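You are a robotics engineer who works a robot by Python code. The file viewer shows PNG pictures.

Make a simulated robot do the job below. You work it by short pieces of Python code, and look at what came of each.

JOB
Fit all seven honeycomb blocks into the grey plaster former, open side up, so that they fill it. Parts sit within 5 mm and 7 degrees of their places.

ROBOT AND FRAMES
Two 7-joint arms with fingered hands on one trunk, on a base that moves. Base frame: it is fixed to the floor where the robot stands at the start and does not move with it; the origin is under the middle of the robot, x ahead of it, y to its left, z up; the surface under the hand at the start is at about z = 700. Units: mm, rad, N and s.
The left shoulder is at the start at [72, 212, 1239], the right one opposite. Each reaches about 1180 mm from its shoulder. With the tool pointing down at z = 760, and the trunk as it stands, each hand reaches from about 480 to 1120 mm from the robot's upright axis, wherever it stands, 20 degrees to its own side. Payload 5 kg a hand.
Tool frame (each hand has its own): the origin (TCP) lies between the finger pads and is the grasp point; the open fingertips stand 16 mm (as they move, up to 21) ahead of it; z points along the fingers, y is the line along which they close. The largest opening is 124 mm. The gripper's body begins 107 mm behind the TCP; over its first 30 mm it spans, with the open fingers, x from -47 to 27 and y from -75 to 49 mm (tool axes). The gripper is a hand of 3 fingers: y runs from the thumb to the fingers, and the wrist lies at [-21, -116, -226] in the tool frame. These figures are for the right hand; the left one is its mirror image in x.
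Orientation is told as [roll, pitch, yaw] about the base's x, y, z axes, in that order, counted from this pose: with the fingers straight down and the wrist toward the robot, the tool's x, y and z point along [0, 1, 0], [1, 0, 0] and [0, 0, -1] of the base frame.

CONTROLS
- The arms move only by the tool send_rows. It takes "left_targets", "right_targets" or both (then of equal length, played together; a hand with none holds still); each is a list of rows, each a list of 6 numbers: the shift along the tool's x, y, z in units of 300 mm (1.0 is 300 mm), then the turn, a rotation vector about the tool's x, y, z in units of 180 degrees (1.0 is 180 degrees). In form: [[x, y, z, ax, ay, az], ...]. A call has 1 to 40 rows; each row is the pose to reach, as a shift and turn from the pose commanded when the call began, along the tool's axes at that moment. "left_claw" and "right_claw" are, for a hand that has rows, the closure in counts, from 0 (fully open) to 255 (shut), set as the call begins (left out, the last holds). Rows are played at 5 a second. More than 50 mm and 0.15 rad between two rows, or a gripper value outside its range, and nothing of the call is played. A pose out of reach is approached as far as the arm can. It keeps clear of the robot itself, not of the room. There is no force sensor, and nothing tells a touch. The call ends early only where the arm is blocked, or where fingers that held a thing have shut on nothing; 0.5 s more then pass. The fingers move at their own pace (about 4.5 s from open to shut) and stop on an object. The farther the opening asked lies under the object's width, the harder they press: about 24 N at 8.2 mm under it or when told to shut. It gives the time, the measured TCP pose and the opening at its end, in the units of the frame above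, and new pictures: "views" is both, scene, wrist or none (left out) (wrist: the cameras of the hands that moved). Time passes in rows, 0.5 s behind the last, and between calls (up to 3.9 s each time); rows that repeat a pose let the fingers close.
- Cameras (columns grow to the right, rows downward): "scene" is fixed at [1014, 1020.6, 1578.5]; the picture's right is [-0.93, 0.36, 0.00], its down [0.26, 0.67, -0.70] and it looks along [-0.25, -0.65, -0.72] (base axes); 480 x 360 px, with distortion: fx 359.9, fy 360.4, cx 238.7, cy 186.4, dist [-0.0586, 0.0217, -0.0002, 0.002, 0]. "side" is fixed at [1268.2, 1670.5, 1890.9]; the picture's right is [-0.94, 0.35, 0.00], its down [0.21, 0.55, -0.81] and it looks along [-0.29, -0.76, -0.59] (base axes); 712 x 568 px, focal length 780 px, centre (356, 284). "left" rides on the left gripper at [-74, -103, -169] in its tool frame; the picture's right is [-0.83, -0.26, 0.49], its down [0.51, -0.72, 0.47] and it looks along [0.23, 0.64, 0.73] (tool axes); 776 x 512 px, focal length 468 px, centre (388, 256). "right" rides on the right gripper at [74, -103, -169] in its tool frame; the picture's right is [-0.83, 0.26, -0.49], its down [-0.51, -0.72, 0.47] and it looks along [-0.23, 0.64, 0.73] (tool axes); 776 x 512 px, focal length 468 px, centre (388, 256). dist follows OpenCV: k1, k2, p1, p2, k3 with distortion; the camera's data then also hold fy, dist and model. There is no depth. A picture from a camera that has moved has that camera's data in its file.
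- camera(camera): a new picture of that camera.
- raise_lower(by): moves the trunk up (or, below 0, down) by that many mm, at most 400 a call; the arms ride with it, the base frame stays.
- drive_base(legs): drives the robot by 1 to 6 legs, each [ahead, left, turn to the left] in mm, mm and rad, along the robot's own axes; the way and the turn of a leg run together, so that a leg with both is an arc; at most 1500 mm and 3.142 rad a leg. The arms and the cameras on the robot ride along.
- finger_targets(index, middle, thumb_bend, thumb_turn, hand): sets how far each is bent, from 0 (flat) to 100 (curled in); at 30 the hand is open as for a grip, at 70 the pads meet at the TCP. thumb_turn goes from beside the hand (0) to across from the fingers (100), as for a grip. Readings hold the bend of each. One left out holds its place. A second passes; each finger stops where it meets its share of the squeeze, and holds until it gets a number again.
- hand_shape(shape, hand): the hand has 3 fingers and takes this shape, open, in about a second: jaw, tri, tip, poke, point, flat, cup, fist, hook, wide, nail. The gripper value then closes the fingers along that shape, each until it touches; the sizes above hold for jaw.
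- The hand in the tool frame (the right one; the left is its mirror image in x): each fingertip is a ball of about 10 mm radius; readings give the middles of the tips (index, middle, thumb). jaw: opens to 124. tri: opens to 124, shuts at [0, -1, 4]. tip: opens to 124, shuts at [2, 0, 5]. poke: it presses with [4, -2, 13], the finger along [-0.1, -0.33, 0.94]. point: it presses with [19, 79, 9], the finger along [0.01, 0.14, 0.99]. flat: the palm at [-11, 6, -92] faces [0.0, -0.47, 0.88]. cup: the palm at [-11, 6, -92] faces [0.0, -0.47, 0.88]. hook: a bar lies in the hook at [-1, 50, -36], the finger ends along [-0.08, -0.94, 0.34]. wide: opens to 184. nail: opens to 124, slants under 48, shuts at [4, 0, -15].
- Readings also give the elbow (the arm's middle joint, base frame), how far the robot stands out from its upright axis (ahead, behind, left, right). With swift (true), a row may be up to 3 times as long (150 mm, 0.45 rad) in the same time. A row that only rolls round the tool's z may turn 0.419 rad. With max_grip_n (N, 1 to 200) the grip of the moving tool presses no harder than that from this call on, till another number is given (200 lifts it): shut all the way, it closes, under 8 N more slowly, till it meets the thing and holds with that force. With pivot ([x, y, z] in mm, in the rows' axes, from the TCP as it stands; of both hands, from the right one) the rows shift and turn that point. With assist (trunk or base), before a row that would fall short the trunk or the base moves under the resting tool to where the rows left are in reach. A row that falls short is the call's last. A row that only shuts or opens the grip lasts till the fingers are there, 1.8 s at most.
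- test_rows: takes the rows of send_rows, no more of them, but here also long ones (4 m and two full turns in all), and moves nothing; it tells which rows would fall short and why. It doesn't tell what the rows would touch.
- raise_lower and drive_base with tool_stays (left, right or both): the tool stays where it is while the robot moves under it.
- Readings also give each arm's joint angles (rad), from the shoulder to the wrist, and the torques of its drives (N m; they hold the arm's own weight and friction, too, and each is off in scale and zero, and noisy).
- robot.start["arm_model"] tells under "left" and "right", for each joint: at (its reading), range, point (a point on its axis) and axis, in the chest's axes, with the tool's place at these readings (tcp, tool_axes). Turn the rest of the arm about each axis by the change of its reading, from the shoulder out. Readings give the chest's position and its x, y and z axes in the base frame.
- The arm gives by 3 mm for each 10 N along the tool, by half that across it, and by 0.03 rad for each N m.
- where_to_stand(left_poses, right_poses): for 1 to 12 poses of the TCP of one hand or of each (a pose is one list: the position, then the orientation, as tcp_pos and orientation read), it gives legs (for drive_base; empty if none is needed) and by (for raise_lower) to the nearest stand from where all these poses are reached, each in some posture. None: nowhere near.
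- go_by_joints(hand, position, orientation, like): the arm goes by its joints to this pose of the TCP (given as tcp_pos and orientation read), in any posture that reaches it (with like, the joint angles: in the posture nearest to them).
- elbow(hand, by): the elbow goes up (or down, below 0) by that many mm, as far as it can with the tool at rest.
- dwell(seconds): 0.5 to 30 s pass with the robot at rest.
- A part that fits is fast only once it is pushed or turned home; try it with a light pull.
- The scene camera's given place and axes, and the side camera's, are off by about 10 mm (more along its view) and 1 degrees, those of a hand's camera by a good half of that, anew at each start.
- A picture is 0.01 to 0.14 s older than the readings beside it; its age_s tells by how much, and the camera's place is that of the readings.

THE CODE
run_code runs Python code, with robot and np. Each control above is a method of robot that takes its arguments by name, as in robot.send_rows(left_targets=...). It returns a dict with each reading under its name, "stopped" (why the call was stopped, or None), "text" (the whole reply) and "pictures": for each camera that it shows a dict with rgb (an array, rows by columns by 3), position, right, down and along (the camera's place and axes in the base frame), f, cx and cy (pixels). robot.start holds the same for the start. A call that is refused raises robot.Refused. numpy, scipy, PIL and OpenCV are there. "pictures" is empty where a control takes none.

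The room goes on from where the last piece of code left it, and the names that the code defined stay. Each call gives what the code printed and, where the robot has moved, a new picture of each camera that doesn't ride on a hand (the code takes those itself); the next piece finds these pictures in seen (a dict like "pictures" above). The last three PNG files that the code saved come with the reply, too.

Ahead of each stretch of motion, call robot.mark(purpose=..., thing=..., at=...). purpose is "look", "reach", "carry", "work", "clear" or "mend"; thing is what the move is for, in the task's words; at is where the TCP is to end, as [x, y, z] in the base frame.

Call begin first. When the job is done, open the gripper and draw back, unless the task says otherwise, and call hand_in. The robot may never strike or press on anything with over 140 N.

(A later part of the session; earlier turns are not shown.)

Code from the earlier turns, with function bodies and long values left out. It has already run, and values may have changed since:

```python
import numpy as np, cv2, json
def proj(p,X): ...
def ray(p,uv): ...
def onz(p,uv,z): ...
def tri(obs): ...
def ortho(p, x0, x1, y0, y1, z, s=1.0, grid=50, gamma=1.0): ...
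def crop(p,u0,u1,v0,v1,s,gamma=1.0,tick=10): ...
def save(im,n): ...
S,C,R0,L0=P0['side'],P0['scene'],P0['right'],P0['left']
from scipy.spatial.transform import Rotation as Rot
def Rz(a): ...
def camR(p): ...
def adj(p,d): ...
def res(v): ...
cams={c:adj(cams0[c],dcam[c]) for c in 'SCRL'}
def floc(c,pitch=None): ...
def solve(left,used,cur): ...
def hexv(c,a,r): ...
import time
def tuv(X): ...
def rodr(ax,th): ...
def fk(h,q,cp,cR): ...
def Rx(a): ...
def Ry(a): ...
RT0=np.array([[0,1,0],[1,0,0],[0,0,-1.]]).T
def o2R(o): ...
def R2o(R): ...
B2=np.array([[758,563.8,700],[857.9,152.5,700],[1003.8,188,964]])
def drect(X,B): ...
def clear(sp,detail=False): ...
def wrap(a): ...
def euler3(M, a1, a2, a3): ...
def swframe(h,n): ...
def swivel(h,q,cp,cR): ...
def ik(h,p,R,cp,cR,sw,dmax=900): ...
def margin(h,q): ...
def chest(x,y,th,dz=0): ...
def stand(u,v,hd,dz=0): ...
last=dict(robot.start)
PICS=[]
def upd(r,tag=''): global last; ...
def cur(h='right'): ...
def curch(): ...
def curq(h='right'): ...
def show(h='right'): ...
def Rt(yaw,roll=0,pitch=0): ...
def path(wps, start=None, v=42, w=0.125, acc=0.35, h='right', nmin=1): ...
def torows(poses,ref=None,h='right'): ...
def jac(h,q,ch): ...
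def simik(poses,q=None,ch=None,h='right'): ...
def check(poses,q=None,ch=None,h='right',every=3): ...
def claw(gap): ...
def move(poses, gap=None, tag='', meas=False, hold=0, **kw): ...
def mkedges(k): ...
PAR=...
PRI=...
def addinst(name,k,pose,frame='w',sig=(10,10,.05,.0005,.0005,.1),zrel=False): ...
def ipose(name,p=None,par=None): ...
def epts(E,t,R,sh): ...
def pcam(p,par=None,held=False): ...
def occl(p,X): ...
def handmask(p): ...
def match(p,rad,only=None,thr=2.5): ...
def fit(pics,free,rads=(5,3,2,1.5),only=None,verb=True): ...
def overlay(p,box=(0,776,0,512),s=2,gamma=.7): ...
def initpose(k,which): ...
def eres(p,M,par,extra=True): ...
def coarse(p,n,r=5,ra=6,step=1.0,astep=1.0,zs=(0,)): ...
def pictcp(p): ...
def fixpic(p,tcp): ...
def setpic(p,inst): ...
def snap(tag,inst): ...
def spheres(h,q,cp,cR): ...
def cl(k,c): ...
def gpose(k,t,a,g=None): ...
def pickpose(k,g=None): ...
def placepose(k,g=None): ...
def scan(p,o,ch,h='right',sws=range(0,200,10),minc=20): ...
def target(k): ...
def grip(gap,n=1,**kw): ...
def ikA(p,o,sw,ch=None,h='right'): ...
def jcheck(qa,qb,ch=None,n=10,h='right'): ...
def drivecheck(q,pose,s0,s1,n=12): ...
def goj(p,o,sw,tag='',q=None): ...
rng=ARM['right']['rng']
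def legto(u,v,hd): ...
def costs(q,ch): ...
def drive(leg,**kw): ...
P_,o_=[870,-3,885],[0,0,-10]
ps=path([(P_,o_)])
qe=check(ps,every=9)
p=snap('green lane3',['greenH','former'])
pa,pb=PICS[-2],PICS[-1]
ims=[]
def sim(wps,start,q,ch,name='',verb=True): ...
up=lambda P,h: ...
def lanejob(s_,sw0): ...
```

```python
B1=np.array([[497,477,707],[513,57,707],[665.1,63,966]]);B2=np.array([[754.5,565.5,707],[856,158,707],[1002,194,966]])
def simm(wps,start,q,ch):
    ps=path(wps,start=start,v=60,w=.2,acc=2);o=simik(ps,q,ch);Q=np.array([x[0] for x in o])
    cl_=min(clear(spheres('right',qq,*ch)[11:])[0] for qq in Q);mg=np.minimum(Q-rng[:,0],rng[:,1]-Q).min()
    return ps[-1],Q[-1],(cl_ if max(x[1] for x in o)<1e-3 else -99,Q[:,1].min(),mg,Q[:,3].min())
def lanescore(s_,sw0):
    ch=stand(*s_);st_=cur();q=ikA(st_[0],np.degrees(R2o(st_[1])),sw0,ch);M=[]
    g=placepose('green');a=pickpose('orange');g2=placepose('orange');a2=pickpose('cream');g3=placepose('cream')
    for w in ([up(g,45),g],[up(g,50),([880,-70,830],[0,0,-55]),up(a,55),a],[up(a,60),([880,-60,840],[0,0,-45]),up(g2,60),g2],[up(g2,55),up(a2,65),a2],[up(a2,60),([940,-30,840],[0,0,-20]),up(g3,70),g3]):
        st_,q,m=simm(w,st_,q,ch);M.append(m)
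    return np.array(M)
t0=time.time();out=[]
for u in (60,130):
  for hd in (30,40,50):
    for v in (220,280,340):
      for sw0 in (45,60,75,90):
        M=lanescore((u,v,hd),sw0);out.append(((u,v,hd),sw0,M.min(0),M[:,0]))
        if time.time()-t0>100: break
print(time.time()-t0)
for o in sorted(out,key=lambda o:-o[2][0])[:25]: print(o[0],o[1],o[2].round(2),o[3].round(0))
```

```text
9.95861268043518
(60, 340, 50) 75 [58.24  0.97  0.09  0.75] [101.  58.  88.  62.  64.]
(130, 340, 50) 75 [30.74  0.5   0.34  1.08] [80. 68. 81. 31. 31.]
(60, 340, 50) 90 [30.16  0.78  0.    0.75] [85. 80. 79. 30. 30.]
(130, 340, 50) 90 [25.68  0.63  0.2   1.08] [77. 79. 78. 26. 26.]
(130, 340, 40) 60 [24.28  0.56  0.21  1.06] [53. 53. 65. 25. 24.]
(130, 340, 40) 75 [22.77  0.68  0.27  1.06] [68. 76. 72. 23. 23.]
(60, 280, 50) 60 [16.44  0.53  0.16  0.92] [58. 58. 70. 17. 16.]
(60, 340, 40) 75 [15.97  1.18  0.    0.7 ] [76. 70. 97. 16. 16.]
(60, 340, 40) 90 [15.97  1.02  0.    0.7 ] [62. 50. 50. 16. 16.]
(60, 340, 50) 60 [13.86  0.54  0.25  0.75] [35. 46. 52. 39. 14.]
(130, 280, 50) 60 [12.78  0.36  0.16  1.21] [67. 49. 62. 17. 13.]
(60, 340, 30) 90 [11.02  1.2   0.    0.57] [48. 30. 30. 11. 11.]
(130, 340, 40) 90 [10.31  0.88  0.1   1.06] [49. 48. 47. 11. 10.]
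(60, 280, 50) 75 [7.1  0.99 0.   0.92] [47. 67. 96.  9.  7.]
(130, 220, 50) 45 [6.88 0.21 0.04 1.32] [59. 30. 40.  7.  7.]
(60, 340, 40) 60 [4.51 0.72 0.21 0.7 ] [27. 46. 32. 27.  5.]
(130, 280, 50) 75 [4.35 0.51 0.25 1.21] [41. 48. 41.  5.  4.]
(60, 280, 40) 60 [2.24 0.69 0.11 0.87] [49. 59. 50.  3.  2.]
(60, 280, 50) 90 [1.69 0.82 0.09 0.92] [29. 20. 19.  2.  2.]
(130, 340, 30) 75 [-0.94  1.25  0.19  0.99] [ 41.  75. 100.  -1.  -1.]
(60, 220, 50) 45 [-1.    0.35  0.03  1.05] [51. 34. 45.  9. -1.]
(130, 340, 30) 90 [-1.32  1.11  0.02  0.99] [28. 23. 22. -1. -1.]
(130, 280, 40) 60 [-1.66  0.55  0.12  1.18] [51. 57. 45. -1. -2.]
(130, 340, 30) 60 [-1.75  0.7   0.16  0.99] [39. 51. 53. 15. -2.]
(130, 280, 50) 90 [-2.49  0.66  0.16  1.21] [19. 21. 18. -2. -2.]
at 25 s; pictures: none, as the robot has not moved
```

```python
out=[]
for u in (70,100,140):
  for hd in (50,55,60,65,70):
    for v in (260,300,340,380):
      for sw0 in (65,75,85,100):
        try: M=lanescore((u,v,hd),sw0)
        except Exception as e: continue
        out.append(((u,v,hd),sw0,M.min(0),M[:,0]))
for o in sorted(out,key=lambda o:-min(o[2][0],(o[2][1]-.15)*250,o[2][2]*170))[:14]: print(o[0],o[1],o[2].round(2),o[3].round(0))
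def scan2(p,o,ch,sws=range(60,190,10)):
    s='';best=(-999,'x',0)
    for sw in sws:
        q=ikA(p,o,sw,ch)
        if q is None or margin('right',q)<.1 or q[3]<.58: s+=' ';continue
        c=clear(spheres('right',q,*ch));g=margin('right',q)>.28 and q[1]>.28
        s+=('#' if g else 'o') if c[0]>35 else ('+' if g else ':') if c[0]>20 else '-' if c[0]>0 else '.'
        if c[0]>best[0]: best=c
    return f'|{s}| {best[0]:.0f}{best[1][:4]}#{best[2]}'.ljust(28)
STS=[(145,160,65),(145,220,65),(145,270,65),(145,170,80),(145,220,80)]
print(STS,[tuv(stand(*s)[0]+stand(*s)[1]@[20,-212,0]) for s in STS])
def trial(k,g,flip=0):
    t=ipose(k+'0')[0];a=PAR[k+'0'][5]+np.radians(flip)
    for nm,(p,o) in(('pick',gpose(k,t,a,g)),('place',placepose(k,g))): print(f'{k:6}{nm:6}{np.degrees(wrap(np.radians(o[2]))):5.0f} r{o[0]:4.0f}',''.join(scan2(p,o,stand(*s)) for s in STS))
for r_ in(0,-12): trial('white',(np.array([21.,0]),-90,r_));trial('white',(np.array([0.,0]),-60,r_))
b9=cl('blue',9)
for r_ in(0,-12):
    trial('blue',((b9+cl('blue',15))/2,-60,r_));trial('blue',((b9+cl('blue',8))/2,0,r_))
for r_ in(0,12): trial('blue',((b9+cl('blue',8))/2,0,r_),120);trial('blue',((b9+cl('blue',15))/2,120,r_))
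trial('brown',(np.zeros(2),-60,0));trial('brown',(np.zeros(2),-60,-12));trial('brown',((cl('brown',5)+cl('brown',16))/2,-90,0));trial('brown',(np.zeros(2),-101,10))
trial('dark',(np.array([21.,0]),0,15));trial('dark',(np.array([0.,0]),0,15));trial('dark',(np.array([0.,0]),90,0));trial('dark',(np.array([0.,0]),90,0),180)
```

```text
(70, 380, 55) 75 [49.78  0.56  0.34  0.64] [50. 61. 65. 54. 51.]
(100, 380, 55) 85 [50.31  0.55  0.26  0.82] [74. 74. 87. 51. 50.]
(140, 380, 50) 85 [42.86  0.56  0.3   1.01] [91. 74. 89. 43. 43.]
(100, 380, 50) 85 [44.45  0.64  0.23  0.83] [109.  75.  89.  47.  44.]
(70, 340, 60) 85 [39.33  0.51  0.29  0.79] [68. 76. 84. 44. 39.]
(70, 340, 55) 75 [38.87  0.54  0.37  0.81] [65. 67. 80. 39. 39.]
(70, 380, 60) 85 [38.79  0.52  0.26  0.62] [53. 72. 64. 60. 39.]
(70, 340, 55) 85 [37.01  0.62  0.29  0.81] [98. 78. 93. 37. 37.]
(70, 380, 50) 65 [35.2   0.59  0.36  0.65] [35. 51. 52. 49. 49.]
(100, 340, 55) 85 [34.89  0.55  0.29  0.95] [89. 77. 92. 35. 35.]
(70, 340, 50) 65 [34.48  0.57  0.28  0.81] [50. 57. 70. 35. 34.]
(140, 340, 55) 85 [33.98  0.45  0.27  1.11] [84. 75. 90. 34. 34.]
(140, 340, 50) 75 [30.71  0.48  0.35  1.12] [79. 67. 80. 31. 31.]
(100, 340, 50) 85 [29.57  0.65  0.35  0.95] [84. 79. 84. 30. 30.]
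[(145, 160, 65), (145, 220, 65), (145, 270, 65), (145, 170, 80), (145, 220, 80)] [array([ 357.,   86., 1240.]), array([ 357.,  146., 1240.]), array([ 357.,  196., 1240.]), array([ 369.,  154., 1240.]), array([ 369.,  204., 1240.])]
white pick    -79 r   0 |             | -999x#0     |......---    | 19b2#13     |......--:  ::| 31tamp#6    |.....---: :::| 31tamp#6    |.....--+:::::| 31tamp#6    
white place   -92 r   0 |++++++++::++:| 32wall#5    |+++++++++:   | 32wall#5    |             | -999x#0     |-+++++++::  +| 33wall#5    |             | -999x#0     
white pick    -49 r   0 |......--:::: | 30b2#12     |......--:++::| 32b2#12     |......--:+++:| 33b2#11     |......- +++++| 33tamp#6    |......--+++++| 33tamp#6    
white place   -62 r   0 |######o####  | 36wall#5    |+###########o| 36wall#5    |.+#####o####o| 36wall#5    |+#####o o####| 36wall#5    |.+####o oooo#| 36wall#5    
white pick    -79 r -12 |             | -999x#0     |             | -999x#0     |             | -999x#0     |             | -999x#0     |             | -999x#0     
white place   -92 r -12 |             | -999x#0     |             | -999x#0     |             | -999x#0     |             | -999x#0     |             | -999x#0     
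white pick    -49 r -12 |......--  :: | 29b2#13     |......-- :::o| 35b2#13     |......-- ::oo| 39b2#13     |......--::###| 41tamp#6    |......--:+###| 41tamp#6    
white place   -62 r -12 |#######o#####| 40wall#5    |-+###########| 40wall#5    |.+####### ##o| 40wall#5    |-+####ooooo##| 40wall#5    |.-#####oo   o| 40wall#5    
blue  pick   -101 r   0 |             | -999x#0     |             | -999x#0     |  ....---    | 15b2#13     |  ....---    | 16b2#13     |  ...---:    | 23b2#13     
blue  place   -62 r   0 |++++++:++++++| 30b2#0      |.+++++:++++++| 30b2#0      |.-+++++++++  | 30b2#0      |.+++++:++++++| 30b2#0      |.-++++:++++++| 30b2#0      
blue  pick    -41 r   0 |........ -   | 1b2#11      |........---  | 6b2#11      |........---- | 8b2#0       |........-----| 8b2#0       |....... -----| 8b2#0       
blue  place    -2 r   0 |------------ | 19b2#9      |------ ---- -| 19b2#9      |------ ------| 19b2#9      |------ ---- -| 19b2#9      |------ ------| 19b2#9      
blue  pick   -101 r -12 |             | -999x#0     |             | -999x#0     |             | -999x#0     |             | -999x#0     |             | -999x#0     
blue  place   -62 r -12 |-+##### #####| 52b2#12     |.-+++########| 45b2#12     |.--+++++#####| 38b2#12     |.-+++#o #####| 47b2#12     |.--+++:oo####| 40b2#12     
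blue  pick    -41 r -12 |.......-     | 3b2#13      |.......- :   | 22b2#12     |......-- ::  | 30b2#12     |......--::::o| 36b2#12     |......--:++#o| 40funn#8    
blue  place    -2 r -12 |-------------| 9b2#9       |------ ----- | 9b2#9       |------ ------| 9b2#9       |------ ------| 9b2#9       |------ ------| 9b2#9       
blue  pick     79 r   0 |......--  +::| 22b2#9      |......-   ++:| 22b2#9      |......-   +++| 22b2#9      |......--  +++| 22b2#9      |......-   +++| 22b2#9      
blue  place    -2 r   0 |------------ | 19b2#9      |------ ---- -| 19b2#9      |------ ------| 19b2#9      |------ ---- -| 19b2#9      |------ ------| 19b2#9      
blue  pick     79 r   0 |......--  +::| 22b2#9      |......-   ++:| 22b2#9      |......-   +++| 22b2#9      |......--  +++| 22b2#9      |......-   +++| 22b2#9      
blue  place   118 r   0 |             | -999x#0     |             | -999x#0     |             | -999x#0     |             | -999x#0     |             | -999x#0     
blue  pick     79 r  12 |.......   :::| 29b2#13     |.......   :::| 31b2#13     |.......   :::| 30b2#13     |.......   :##| 36b2#13     |.......   :+#| 36b2#13     
blue  place    -2 r  12 |##+--- ###o##| 54b2#9      |#####o ##o###| 54b2#9      |######o## ###| 54b2#9      |#####o ##o###| 54b2#9      |#####o #ooooo| 54b2#9      
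blue  pick     79 r  12 |.......   :::| 29b2#13     |.......   :::| 31b2#13     |.......   :::| 30b2#13     |.......   :##| 36b2#13     |.......   :+#| 36b2#13     
blue  place   118 r  12 |             | -999x#0     |             | -999x#0     |             | -999x#0     |             | -999x#0     |             | -999x#0     
brown pick     54 r   0 |.........    | -9b1#1      |...... ...   | -9b1#1      |...........  | -9b1#1      |............ | -9b1#1      |............ | -9b1#1      
brown place   -62 r   0 |+############| 65b2#12     |.-###########| 56b2#12     |.-+##########| 48b2#12     |.-####o #####| 58b2#12     |.-+###oooo###| 50b2#12     
brown pick     54 r -12 |......-::    | 25b1#1      |...... ::    | 25b1#1      |...... :::   | 25b1#1      |......-::::  | 25b1#1      |......-::::: | 25b1#1      
brown place   -62 r -12 |--++#### oooo| 49b2#13     |.----++++ oo:| 36b2#13     |....-----:   | 21b2#13     |.---+++#oo## | 41b2#13     |...----+++: +| 29b2#13     
brown pick     24 r   0 |.....-:o     | 40b1#13     |.....- oo    | 41b1#2      |.....- :oo   | 41b1#2      |...... :oo   | 41b1#2      |......-:oo   | 41b1#2      
brown place   -92 r   0 |..---++++    | 33b2#13     |             | -999x#0     |             | -999x#0     |....---++++  | 30b2#13     |             | -999x#0     
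brown pick     13 r  10 |......--     | 15b1#2      |...... -     | 15b1#2      |...... --    | 15b1#2      |...... -     | 15b1#2      |......--   - | 15b1#2      
brown place  -103 r  10 |.---+++#ooooo| 39b2#13     |...----++  ::| 28b2#13     |......----   | 13b2#13     |...---++: + +| 33b2#13     |.....-----:::| 23b2#13     
dark  pick    -76 r  15 |   -ooo      | 84tabl#6    |             | -999x#0     |             | -999x#0     |             | -999x#0     |             | -999x#0     
dark  place    -2 r  15 |++---- ++: ++| 27b2#9      |+++++: ++ +++| 27b2#9      |+++++: ++++++| 27b2#9      |+++++: ++ +++| 27b2#9      |+++++: ++::++| 27b2#9      
dark  pick    -76 r  15 |   :ooo      | 84tabl#6    |   -oo       | 84tabl#6    |             | -999x#0     |   -oo       | 84tabl#6    |             | -999x#0     
dark  place    -2 r  15 |##-...-+#o ##| 36b2#9      |#####o ## o##| 36b2#9      |+####o ##o###| 36b2#9      |#####o ## o##| 36b2#9      |+####o o#o###| 36b2#9      
dark  pick     14 r   0 |             | -999x#0     |             | -999x#0     |             | -999x#0     |             | -999x#0     |             | -999x#0     
dark  place    88 r   0 |######o   o#o| 84b2#4      |######o    o | 84b2#4      |-#####o    o | 84b2#4      |#####oo    o#| 84b2#4      |-#####o      | 84b2#4      
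dark  pick   -166 r   0 |.....-:o     | 39b1#13     |.....- :o    | 49b1#13     |             | -999x#0     |             | -999x#0     |             | -999x#0     
dark  place    88 r   0 |######o   o#o| 84b2#4      |######o    o | 84b2#4      |-#####o    o | 84b2#4      |#####oo    o#| 84b2#4      |-#####o      | 84b2#4
at 25 s; pictures: none, as the robot has not moved
```

```python
x,y,th=last['robot x, y, heading']
for ang in (95,110,125,140,155,170,185):
    for d in (1500,1800,2050):
        a=np.radians(ang);X=np.array([-14+d*np.cos(a),330+d*np.sin(a)])
        r=robot.where_to_stand(left_poses=[[X[0],X[1],1000,0,0,float(wrap(a))]])
        if r.get('legs'):
            xx,yy,tt=x,y,th
            for l in r['legs']: dd=Rz(tt)[:2,:2]@l[:2];xx+=dd[0];yy+=dd[1];tt+=l[2]
            print(ang,d,'stand',tuv(np.array([xx,yy,0])),round(np.degrees(tt)),'dist to pose',round(np.hypot(X[0]-xx,X[1]-yy)))
        else: print(ang,d,None)
save(robot.camera(camera='left')['pictures']['left']['rgb'],'l.png')
qd=drivecheck(curq(),cur(),(30,218,12),(70,355,55),6)
```

```text
95 1500 stand [121. 738.   0.] 12 dist to pose 1082
95 1800 stand [ 130. 1038.    0.] 12 dist to pose 1085
95 2050 stand [  65. 1340.    0.] 12 dist to pose 1055
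110 1500 stand [-179.  748.    0.] 12 dist to pose 1069
110 1800 stand [-170. 1047.    0.] 12 dist to pose 1065
110 2050 stand [ -10. 1343.    0.] 12 dist to pose 1031
125 1500 stand [-179.  748.    0.] 12 dist to pose 1020
125 1800 stand [-397.  979.    0.] 12 dist to pose 1039
125 2050 stand [-388. 1279.    0.] 12 dist to pose 999
140 1500 stand [-331.  677.    0.] 12 dist to pose 987
140 1800 stand [-469. 1057.    0.] 12 dist to pose 894
140 2050 stand [-615. 1211.    0.] 12 dist to pose 934
155 1500 stand [-486.  532.    0.] 12 dist to pose 958
155 1800 stand [-617. 1136.    0.] 12 dist to pose 792
155 2050 stand [-842. 1143.    0.] 12 dist to pose 836
170 1500 stand [-488.  457.    0.] 27 dist to pose 947
170 1800 stand [-942.  321.    0.] 12 dist to pose 967
170 2050 stand [-1090.   400.     0.] 42 dist to pose 1038
185 1500 stand [-795.  241.    0.] 12 dist to pose 696
185 1800 stand [-945.  246.    0.] 12 dist to pose 845
185 2050 stand [-1095.   250.     0.] 42 dist to pose 947
   [ 30. 218.  12.] [ 1.02  0.45 -0.09  1.67  0.22 -1.59  0.43] sw 25 {'b1': (51, 13)} L {}
   [ 37. 241.  19.] [ 0.89  0.57  0.08  1.73  0.28 -1.6   0.43] sw 28 {'b1': (51, 13)} L {}
   [ 43. 264.  26.] [ 0.72  0.67  0.3   1.78  0.35 -1.59  0.42] sw 31 {'b1': (50, 13)} L {}
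   [ 50. 286.  34.] [ 0.52  0.71  0.56  1.81  0.41 -1.57  0.38] sw 32 {'b1': (46, 13)} L {}
   [ 57. 309.  41.] [ 0.35  0.69  0.83  1.81  0.45 -1.56  0.31] sw 32 {'b1': (37, 13)} L {}
   [ 63. 332.  48.] [ 0.21  0.65  1.09  1.8   0.48 -1.55  0.22] sw 31 {'b1': (27, 13)} L {}
   [ 70. 355.  55.] [ 0.1   0.6   1.34  1.76  0.52 -1.53  0.13] sw 29 {'b1': (17, 13)} L {}
at 25 s; pictures: scene, side, l.png
```

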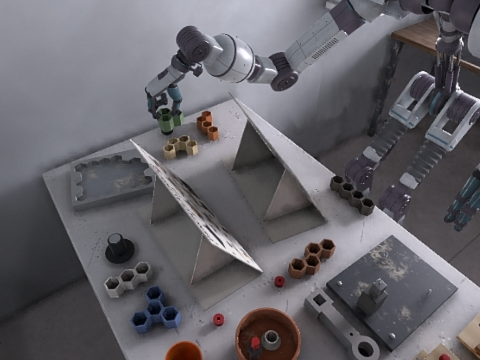

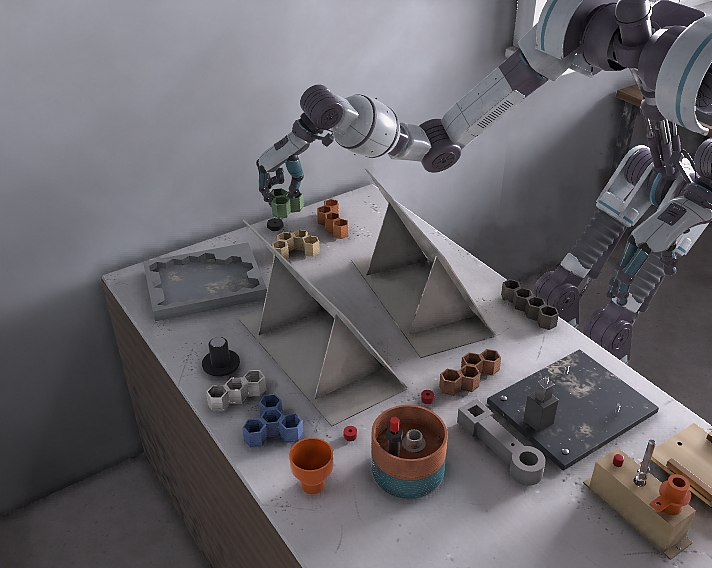

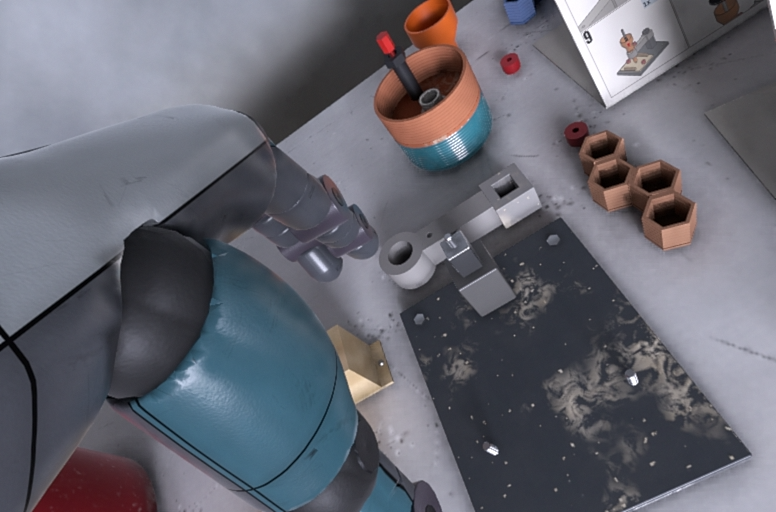

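```python
LP1=robot.camera(camera='left')['pictures']['left']
p0,R_=cur();o0=np.degrees(R2o(R_))
def elbz(q,ch=None): return fk('right',q,*(ch or curch()))[2][3][2]
for sw in (40,46,50):
    q=ikA(p0,o0,sw);print(sw,'by',elbz(q)-elbz(curq()));qd=drivecheck(q,cur(),(30,218,12),(70,355,55),6)
lanejob((70,355,55),77);lanejob((70,355,52),68);
```

```text
40 by 42.57243207798308
   [ 30. 218.  12.] [ 1.07  0.63 -0.3   1.67  0.38 -1.53  0.63] sw 40 {'b1': (82, 13), 'wall': (61, 19)} L {}
   [ 37. 241.  19.] [ 0.89  0.79 -0.12  1.73  0.46 -1.51  0.65] sw 45 {'b1': (87, 13), 'wall': (56, 19)} L {}
   [ 43. 264.  26.] [ 0.64  0.92  0.12  1.78  0.55 -1.46  0.67] sw 51 {'wall': (54, 19)} L {}
   [ 50. 286.  34.] [ 0.32  0.95  0.47  1.81  0.6  -1.42  0.65] sw 54 {'wall': (72, 19)} L {}
   [ 57. 309.  41.] [ 0.09  0.87  0.8   1.81  0.62 -1.42  0.54] sw 51 {'b1': (79, 13)} L {}
   [ 63. 332.  48.] [-0.05  0.76  1.07  1.8   0.64 -1.42  0.43] sw 48 {'b1': (65, 13)} L {}
   [ 70. 355.  55.] [-0.16  0.65  1.29  1.76  0.67 -1.4   0.32] sw 46 {'b1': (53, 13)} L {}
46 by 64.64896854331994
   [ 30. 218.  12.] [ 1.1   0.7  -0.39  1.67  0.45 -1.5   0.7 ] sw 46 {'wall': (36, 19)} L {}
   [ 37. 241.  19.] [ 0.92  0.88 -0.23  1.73  0.53 -1.46  0.74] sw 52 {'wall': (28, 19)} L {}
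   [ 43. 264.  26.] [ 0.62  1.05  0.02  1.78  0.63 -1.38  0.79] sw 61 {'wall': (20, 19)} L {}
   [ 50. 286.  34.] [ 0.19  1.09  0.44  1.81  0.69 -1.33  0.78] sw 65 {'wall': (36, 19)} L {}
   [ 57. 309.  41.] [-0.04  0.95  0.8   1.81  0.69 -1.34  0.64] sw 60 {'wall': (85, 19)} L {}
   [ 63. 332.  48.] [-0.17  0.8   1.07  1.8   0.7  -1.35  0.52] sw 55 {'b1': (81, 13)} L {}
   [ 70. 355.  55.] [-0.27  0.68  1.28  1.76  0.73 -1.34  0.4 ] sw 53 {'b1': (68, 13)} L {}
50 by 80.69032316714367
   [ 30. 218.  12.] [ 1.13  0.75 -0.46  1.67  0.49 -1.48  0.75] sw 50 {'wall': (21, 19)} L {}
   [ 37. 241.  19.] [ 0.95  0.94 -0.31  1.73  0.58 -1.43  0.79] sw 57 {'wall': (12, 19)} L {}
   [ 43. 264.  26.] [ 0.63  1.15 -0.07  1.78  0.69 -1.32  0.88] sw 69 {'wall': (0, 19)} L {}
   [ 50. 286.  34.] [ 0.07  1.19  0.45  1.81  0.76 -1.24  0.88] sw 74 {'wall': (15, 19)} L {}
   [ 57. 309.  41.] [-0.14  1.    0.82  1.81  0.73 -1.29  0.71] sw 65 {'wall': (68, 19)} L {}
   [ 63. 332.  48.] [-0.26  0.84  1.07  1.8   0.74 -1.3   0.57] sw 61 {} L {}
   [ 70. 355.  55.] [-0.35  0.7   1.27  1.76  0.77 -1.29  0.45] sw 58 {'b1': (79, 13)} L {}
== (70, 355, 55) 77
green place   n=9 sw 77..98->98 j2 0.81..1.29 j4min 0.92 marg j1:0.50 dq 0.21 {} [-0.18  1.29  0.41  0.92  0.97 -0.79  1.03] 
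orange pick   n=14 sw 80..97->81 j2 0.56..1.28 j4min 0.95 marg j6:0.41 dq 0.19 {'wall': (40, 5, 'r11'), 'b1': (37, 0, 'r13')} [-0.61  0.56  1.03  1.79  0.47 -1.53  1.76] 
orange place  n=16 sw 80..106->104 j2 0.56..1.38 j4min 0.75 marg j6:0.41 dq 0.33 {'b1': (38, 0, 'r0'), 'wall': (40, 5, 'r0'), 'b2': (52, 9, 'r14')} [ 0.08  1.35  0.07  0.75  1.51 -0.56  0.26] 
cream pick    n=13 sw 78..107->78 j2 0.85..1.40 j4min 0.79 marg j1:0.61 dq 0.29 {'b2': (52, 9, 'r0'), 'wall': (32, 0, 'r10')} [-0.45  0.85  1.04  1.18  1.79 -1.08 -1.17] 
cream place   n=21 sw 78..99->99 j2 0.83..1.26 j4min 1.20 marg j1:0.42 dq 0.21 {'wall': (32, 0, 'r0'), 'b2': (16, 9, 'r19'), 'b1': (39, 15, 'r20')} [-0.38  1.26  0.57  1.23  0.79 -1.25  1.75] 
== (70, 355, 52) 68
green place   n=9 sw 68..85->85 j2 0.83..1.25 j4min 0.92 marg j1:0.69 dq 0.22 {'b1': (49, 15, 'r8')} [ 0.1   1.23  0.32  0.92  0.82 -0.88  0.96] 
orange pick   n=14 sw 70..86->71 j2 0.55..1.25 j4min 0.95 marg j6:0.33 dq 0.22 {'b1': (37, 0, 'r13'), 'wall': (40, 5, 'r11')} [-0.45  0.55  1.03  1.8   0.37 -1.6   1.65] 
orange place  n=16 sw 70..95->90 j2 0.56..1.36 j4min 0.75 marg j6:0.33 dq 0.39 {'b1': (38, 0, 'r0'), 'wall': (40, 5, 'r0'), 'b2': (52, 9, 'r14')} [ 0.33  1.28  0.03  0.75  1.29 -0.65  0.26] 
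cream pick    n=13 sw 74..96->74 j2 0.88..1.37 j4min 0.79 marg j1:0.71 dq 0.32 {'b2': (52, 9, 'r0'), 'wall': (32, 0, 'r10')} [-0.36  0.88  0.99  1.19  1.73 -1.11 -1.14] 
cream place   n=21 sw 74..92->92 j2 0.87..1.24 j4min 1.22 marg j1:0.57 dq 0.20 {'wall': (32, 0, 'r0'), 'b1': (26, 15, 'r20'), 'b2': (16, 9, 'r19')} [-0.13  1.24  0.41  1.23  0.71 -1.3   1.7 ]
at 25 s; pictures: none, as the robot has not moved
```

```python
robot.mark(purpose='carry',thing='green honeycomb block',at=placepose('green')[0].tolist())
upd(robot.elbow(hand='right',by=38));show()
qd=drivecheck(curq(),cur(),(30,218,12),(88,350,53),6)
if clear(spheres('right',qd,*stand(88,350,53)))[0]>35:
    leg=legto(88,350,53);print(leg);drive(leg,tool_stays='right')
```

```text
t 26.2 stopped None tcp [870.0, -1.1, 885.4] ori [-0.17 -0.17 -9.85] gap 27.1 [[1.7, 22.1, 4.8], [-11.9, -3.3, -69.4], [2.4, -24.3, 4.1]] [61.0, 100.0, 60.0, 100.0]
  q [ 1.068  0.616 -0.288  1.667  0.37  -1.534  0.611] sw 39.0 clear {'b1': (80, 13), 'wall': (65, 19)} chest [  32.5  229.9 1248.2] base [-21.1, 216.9, 0.204] tq [35.93, 12.36, 7.08, 15.98, -0.57, 1.22, 0.26]
   [ 30. 218.  12.] [ 1.06  0.62 -0.28  1.67  0.37 -1.53  0.62] sw 39 {'b1': (80, 13), 'wall': (64, 19)} L {}
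   [ 40. 240.  19.] [ 0.89  0.77 -0.11  1.75  0.44 -1.51  0.64] sw 44 {'b1': (85, 13), 'wall': (59, 19)} L {}
   [ 49. 262.  26.] [ 0.64  0.9   0.13  1.8   0.53 -1.47  0.66] sw 50 {'wall': (57, 19)} L {}
   [ 59. 284.  32.] [ 0.34  0.93  0.45  1.83  0.58 -1.44  0.64] sw 52 {'b1': (89, 13), 'wall': (72, 19)} L {}
   [ 69. 306.  39.] [ 0.11  0.85  0.77  1.85  0.6  -1.43  0.55] sw 50 {'b1': (78, 13)} L {}
   [ 78. 328.  46.] [-0.03  0.74  1.04  1.84  0.63 -1.43  0.44] sw 47 {'b1': (64, 13)} L {}
   [ 88. 350.  53.] [-0.14  0.64  1.26  1.82  0.66 -1.42  0.34] sw 45 {'b1': (52, 13)} L {}
[100.54363135455473, 110.48648093275372, 0.7210245035569947]
t 32.7 stopped None tcp [874.2, 14.2, 885.0] ori [-0.06  0.06 -9.17] gap 27.3 [[1.7, 22.1, 4.8], [-11.9, -3.3, -69.4], [0.1, -24.1, 2.6]] [61.0, 100.0, 61.0, 100.0]
  q [-0.126  0.641  1.264  1.812  0.658 -1.428  0.328] sw 44.6 clear {'b1': (42, 13)} chest [  36.7  407.7 1248. ] base [2.8, 367.4, 0.939] tq [-5.89, 24.81, 8.48, 14.68, -0.16, 1.23, 0.21]
  stand [ 88. 357.   0.] 53.8007369627843 elbow [ 332. -129.  933.] [585.0, 260.0, 733.0, 970.0]
at 33 s; pictures: scene, side
```

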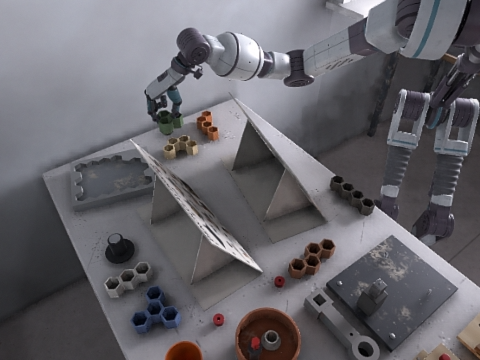

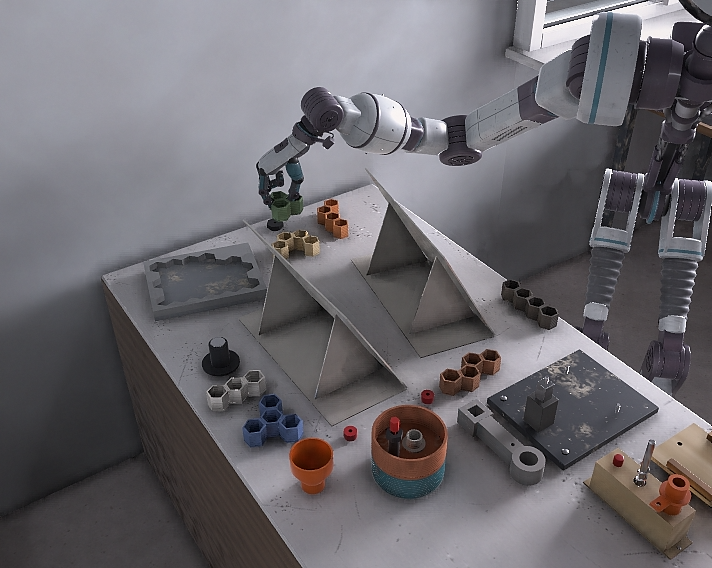

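```python
def lanejob(sw0):
    ch=curch();st_=cur();q=ikA(st_[0],np.degrees(R2o(st_[1])),sw0,ch);print('==',sw0,'by',elbz(q)-elbz(curq()))
    g=placepose('green');st_,q=sim([up(g,45),g],st_,q,ch,'green place')
    a=pickpose('orange');st_,q=sim([up(g,50),([880,-70,830],[0,0,-55]),up(a,55),a],st_,q,ch,'orange pick')
    g=placepose('orange');st_,q=sim([up(a,60),([880,-60,840],[0,0,-45]),up(g,60),g],st_,q,ch,'orange place')
    a=pickpose('cream');st_,q=sim([up(g,55),up(a,65),a],st_,q,ch,'cream pick')
    g=placepose('cream');st_,q=sim([up(a,60),([940,-30,840],[0,0,-20]),up(g,70),g],st_,q,ch,'cream place')
for s_ in (68,74,80): lanejob(s_)
p=snap('green lane4',['greenH','former']);PRI['n_green lane4']=(np.zeros(6),np.array([5,5,5,.01,.01,.01]))
f0=PAR['former'].copy();coarse(p,'former',10,1,step=1,astep=.5);fit([p],['former'],only=['former'],rads=(3,2,1.5));f1=PAR['former'].copy();print(f0,f1);save(overlay(p),'w.png');PAR['former']=f0
```

```text
== 68 by 111.22028279046071
green place   n=9 sw 68..80->80 j2 0.77..1.15 j4min 1.01 marg j1:0.66 dq 0.15 {'b1': (45, 15, 'r8')} [-0.06  1.15  0.57  1.01  0.74 -0.94  0.95] 
orange pick   n=14 sw 68..80->69 j2 0.46..1.15 j4min 1.03 marg j6:0.32 dq 0.15 {'b1': (37, 0, 'r13'), 'wall': (40, 5, 'r11')} [-0.45  0.46  1.09  1.83  0.34 -1.61  1.6 ] 
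orange place  n=16 sw 68..87->87 j2 0.47..1.25 j4min 0.86 marg j6:0.32 dq 0.21 {'b1': (38, 0, 'r0'), 'wall': (40, 5, 'r0'), 'b2': (52, 9, 'r14')} [ 0.04  1.23  0.38  0.86  1.2  -0.69  0.31] 
cream pick    n=13 sw 71..87->71 j2 0.79..1.25 j4min 0.90 marg j1:0.71 dq 0.18 {'b2': (52, 9, 'r0'), 'wall': (32, 0, 'r10')} [-0.38  0.79  1.08  1.24  1.68 -1.14 -1.13] 
cream place   n=21 sw 71..77->77 j2 0.78..1.08 j4min 1.27 marg j6:0.51 dq 0.19 {'wall': (32, 0, 'r0'), 'b1': (-4, 15, 'r20'), 'b2': (16, 9, 'r19')} [-0.11  1.07  0.62  1.3   0.52 -1.41  1.58] 
== 74 by 144.13354648984864
green place   n=9 sw 74..91->91 j2 0.79..1.22 j4min 1.01 marg j1:0.56 dq 0.17 {} [-0.18  1.22  0.52  1.01  0.85 -0.87  1.03] 
orange pick   n=14 sw 75..90->76 j2 0.51..1.22 j4min 1.03 marg j6:0.37 dq 0.16 {'wall': (40, 5, 'r11'), 'b1': (37, 0, 'r13')} [-0.55  0.51  1.05  1.83  0.41 -1.57  1.7 ] 
orange place  n=16 sw 75..100->100 j2 0.52..1.32 j4min 0.86 marg j6:0.37 dq 0.24 {'b1': (38, 0, 'r0'), 'wall': (40, 5, 'r0'), 'b2': (52, 9, 'r14')} [-0.06  1.32  0.27  0.86  1.36 -0.59  0.35] 
cream pick    n=13 sw 75..100->76 j2 0.82..1.33 j4min 0.90 marg j1:0.64 dq 0.20 {'b2': (52, 9, 'r0'), 'wall': (32, 0, 'r10')} [-0.43  0.82  1.05  1.24  1.74 -1.1  -1.14] 
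cream place   n=21 sw 75..88->88 j2 0.80..1.16 j4min 1.27 marg j1:0.49 dq 0.20 {'wall': (32, 0, 'r0'), 'b1': (20, 15, 'r20'), 'b2': (16, 9, 'r19')} [-0.25  1.16  0.59  1.3   0.65 -1.35  1.68] 
== 80 by 178.05151086791102
green place   n=9 sw 80..103->103 j2 0.82..1.31 j4min 1.01 marg j1:0.45 dq 0.18 {} [-0.33  1.31  0.48  1.01  0.97 -0.79  1.12] 
orange pick   n=14 sw 82..100->83 j2 0.56..1.29 j4min 1.03 marg j6:0.42 dq 0.16 {'wall': (40, 5, 'r11'), 'b1': (37, 0, 'r13')} [-0.65  0.56  1.02  1.83  0.48 -1.52  1.79] 
orange place  n=16 sw 82..116->116 j2 0.56..1.43 j4min 0.86 marg j6:0.42 dq 0.27 {'b1': (38, 0, 'r0'), 'wall': (40, 5, 'r0'), 'b2': (52, 9, 'r14')} [-0.17  1.43  0.11  0.86  1.6  -0.47  0.38] 
cream pick    n=13 sw 80..116->80 j2 0.84..1.44 j4min 0.90 marg j1:0.58 dq 0.29 {'b2': (52, 9, 'r0'), 'wall': (32, 0, 'r10')} [-0.49  0.84  1.03  1.24  1.81 -1.05 -1.15] 
cream place   n=21 sw 80..99->99 j2 0.83..1.26 j4min 1.27 marg j1:0.38 dq 0.22 {'wall': (32, 0, 'r0'), 'b2': (16, 9, 'r19'), 'b1': (46, 15, 'r20')} [-0.44  1.26  0.6   1.3   0.78 -1.26  1.78] 
  coarse former 111 3.22 [-2.  0.  0.] 0.0
  green lane4 {'former': (107, 0.07)}
   former [1097.92   43.37  730.93    0.01   -0.     -1.58] +- [0.23 0.08 0.25 0.03 0.03 0.04]
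[1099.733   43.242  731.448   -0.       0.      -0.026] [1097.917   43.369  730.931    0.      -0.      -0.028]
at 33 s; pictures: w.png
```

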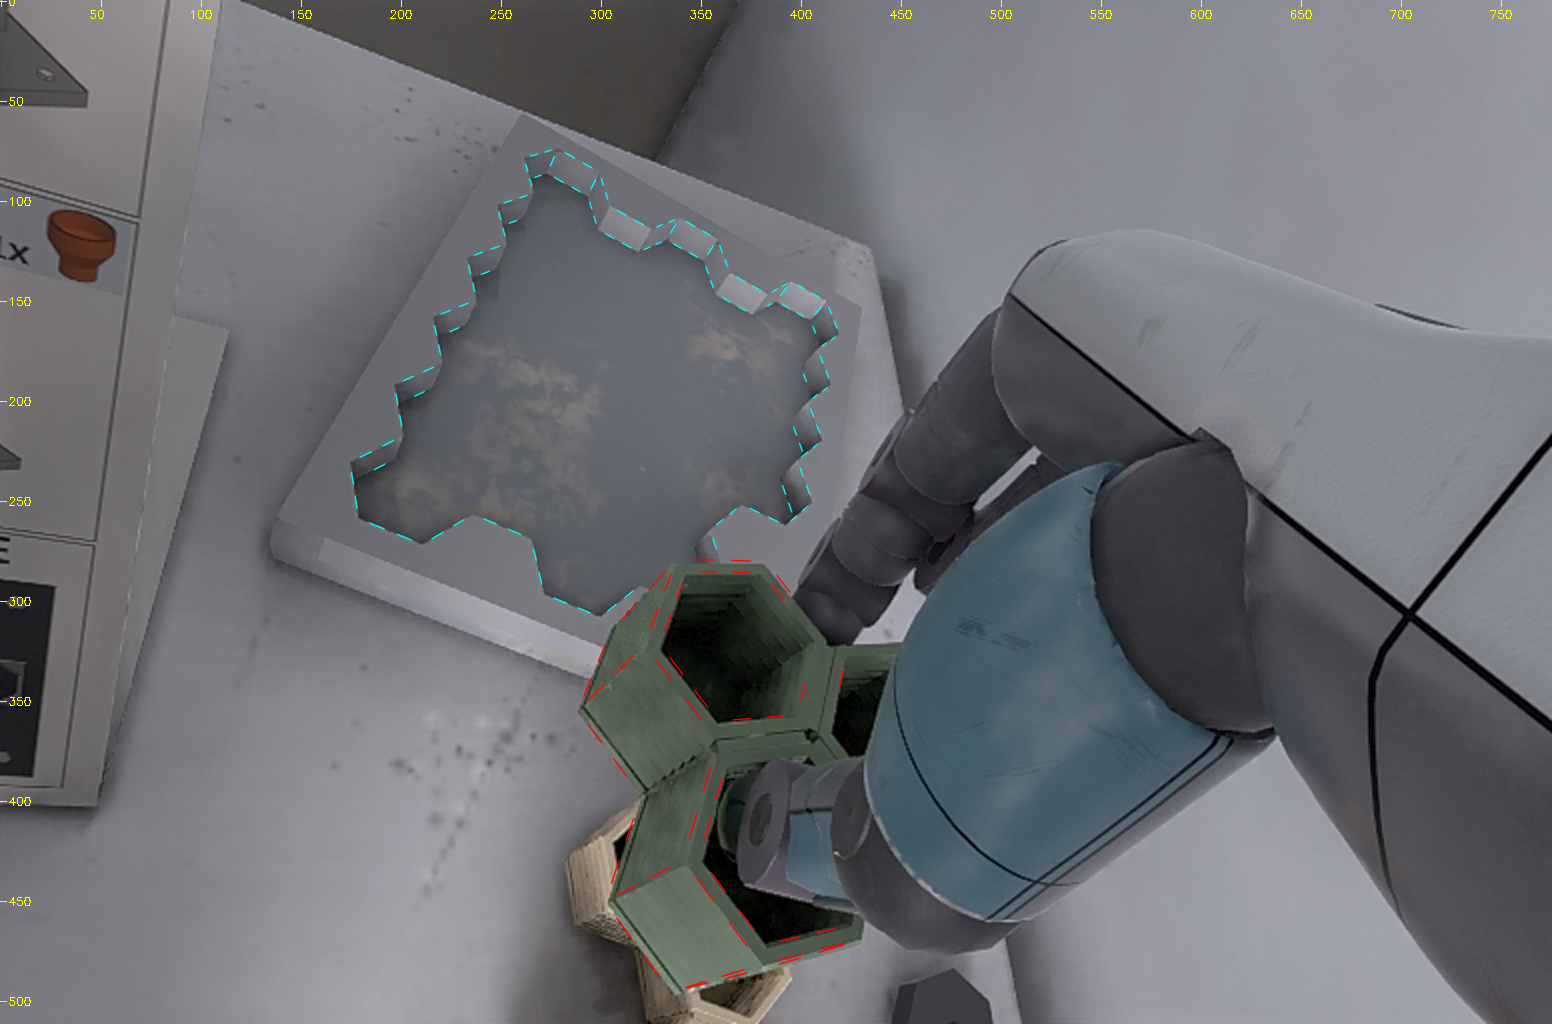

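```python
fit([p],['greenH'],only=['greenH'],rads=(4,3,2,1.5))
def tcpfor(k,dz=0,roll=0,usetilt=False,off=(0,0,0)):
    t,a=target(k);v=PAR[k+'H'];t=t+[off[0],off[1],dz];a=a+np.radians(off[2])
    Rh=Rot.from_rotvec([v[3],v[4],0]).as_matrix()@Rz(v[5]) if usetilt else Rx(-np.radians(roll))@Rz(v[5])
    H=Rz(a)@Rh.T;return t-H@v[:3],np.degrees(R2o(H@RT0))
upd(robot.elbow(hand='right',by=158));show()
hv=tcpfor('green',27);print(hv)
w=[(hv[0]+[-35,5,30],hv[1]+[0,0,3]),hv];ps=path(w);_,qe=sim(w,cur(),curq(),curch(),'to hover')
```

```text
green lane4 {'greenH': (37, 0.25)}
   greenH [-11.46   1.36  10.08   0.57   0.61  33.  ] +- [0.17 0.14 0.41 0.22 0.21 0.18]
t 37.6 stopped None tcp [874.1, 14.3, 884.9] ori [ 0.06 -0.06 -9.17] gap 27.6 [[1.7, 22.1, 4.8], [-11.9, -3.3, -69.4], [1.0, -23.9, 3.5]] [61.0, 100.0, 60.0, 100.0]
  q [ 1.676  0.513  1.759  1.812 -0.648 -1.438 -1.264] sw -75.9 clear {'b1': (47, 19)} chest [  36.6  407.8 1247.8] base [2.7, 367.4, 0.939] tq [21.87, 10.48, -14.41, 8.01, 1.25, 0.23, 0.28]
(array([1079.308,  -18.119,  770.375]), array([  0.   ,   0.   , -34.512]))
to hover      n=8 sw -79..-76->-78 j2 0.51..0.71 j4min 1.03 marg j6:0.62 dq 0.15 {'b1': (33, 19, 'r7')} [ 1.57  0.71  1.86  1.03 -1.02 -0.8  -0.38]
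at 38 s; pictures: scene, side
```

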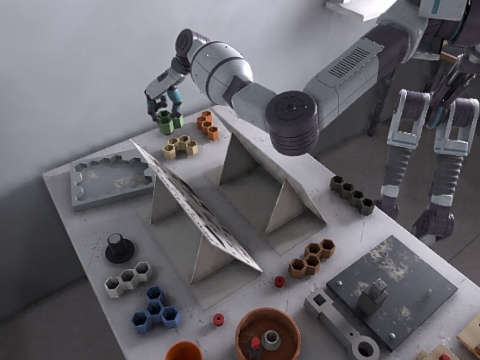

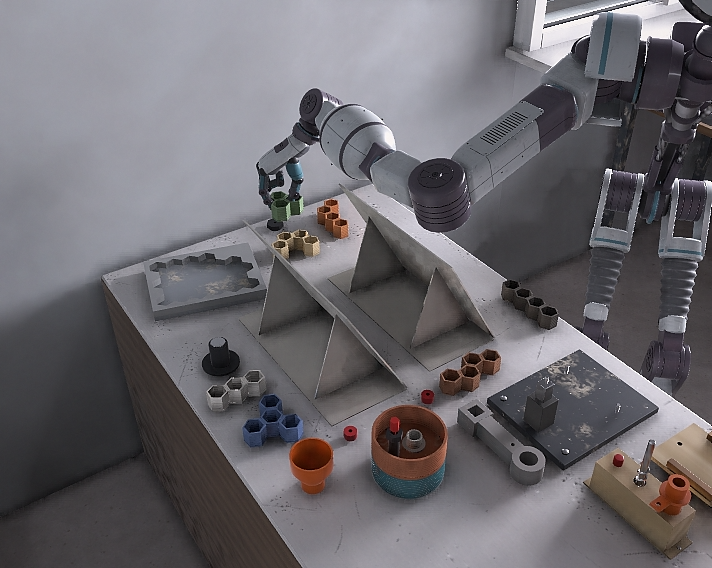

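```python
def fixed(c):
    p=dict(cams[c]);p['rgb']=robot.camera(camera={'S':'side','C':'scene'}[c])['pictures'][{'S':'side','C':'scene'}[c]]['rgb'];return p
S1=fixed('S');C1=fixed('C')
a=S['rgb'].astype(float);b=S1['rgb'].astype(float);b*=a[430:].mean()/b[430:].mean()
d=np.clip(128+(b-a)*2,0,255).astype(np.uint8)
save(crop(S1,300,570,160,410,5,.8,20),'c1.png');save(crop(d,100,712,130,568,2,1,50),'c2.png')
save(np.hstack([ortho(q,400,900,0,680,702,1.1) for q in (S1,C1)]),'c3.png')
```

```text
at 38 s; pictures: c1.png, c2.png, c3.png
```

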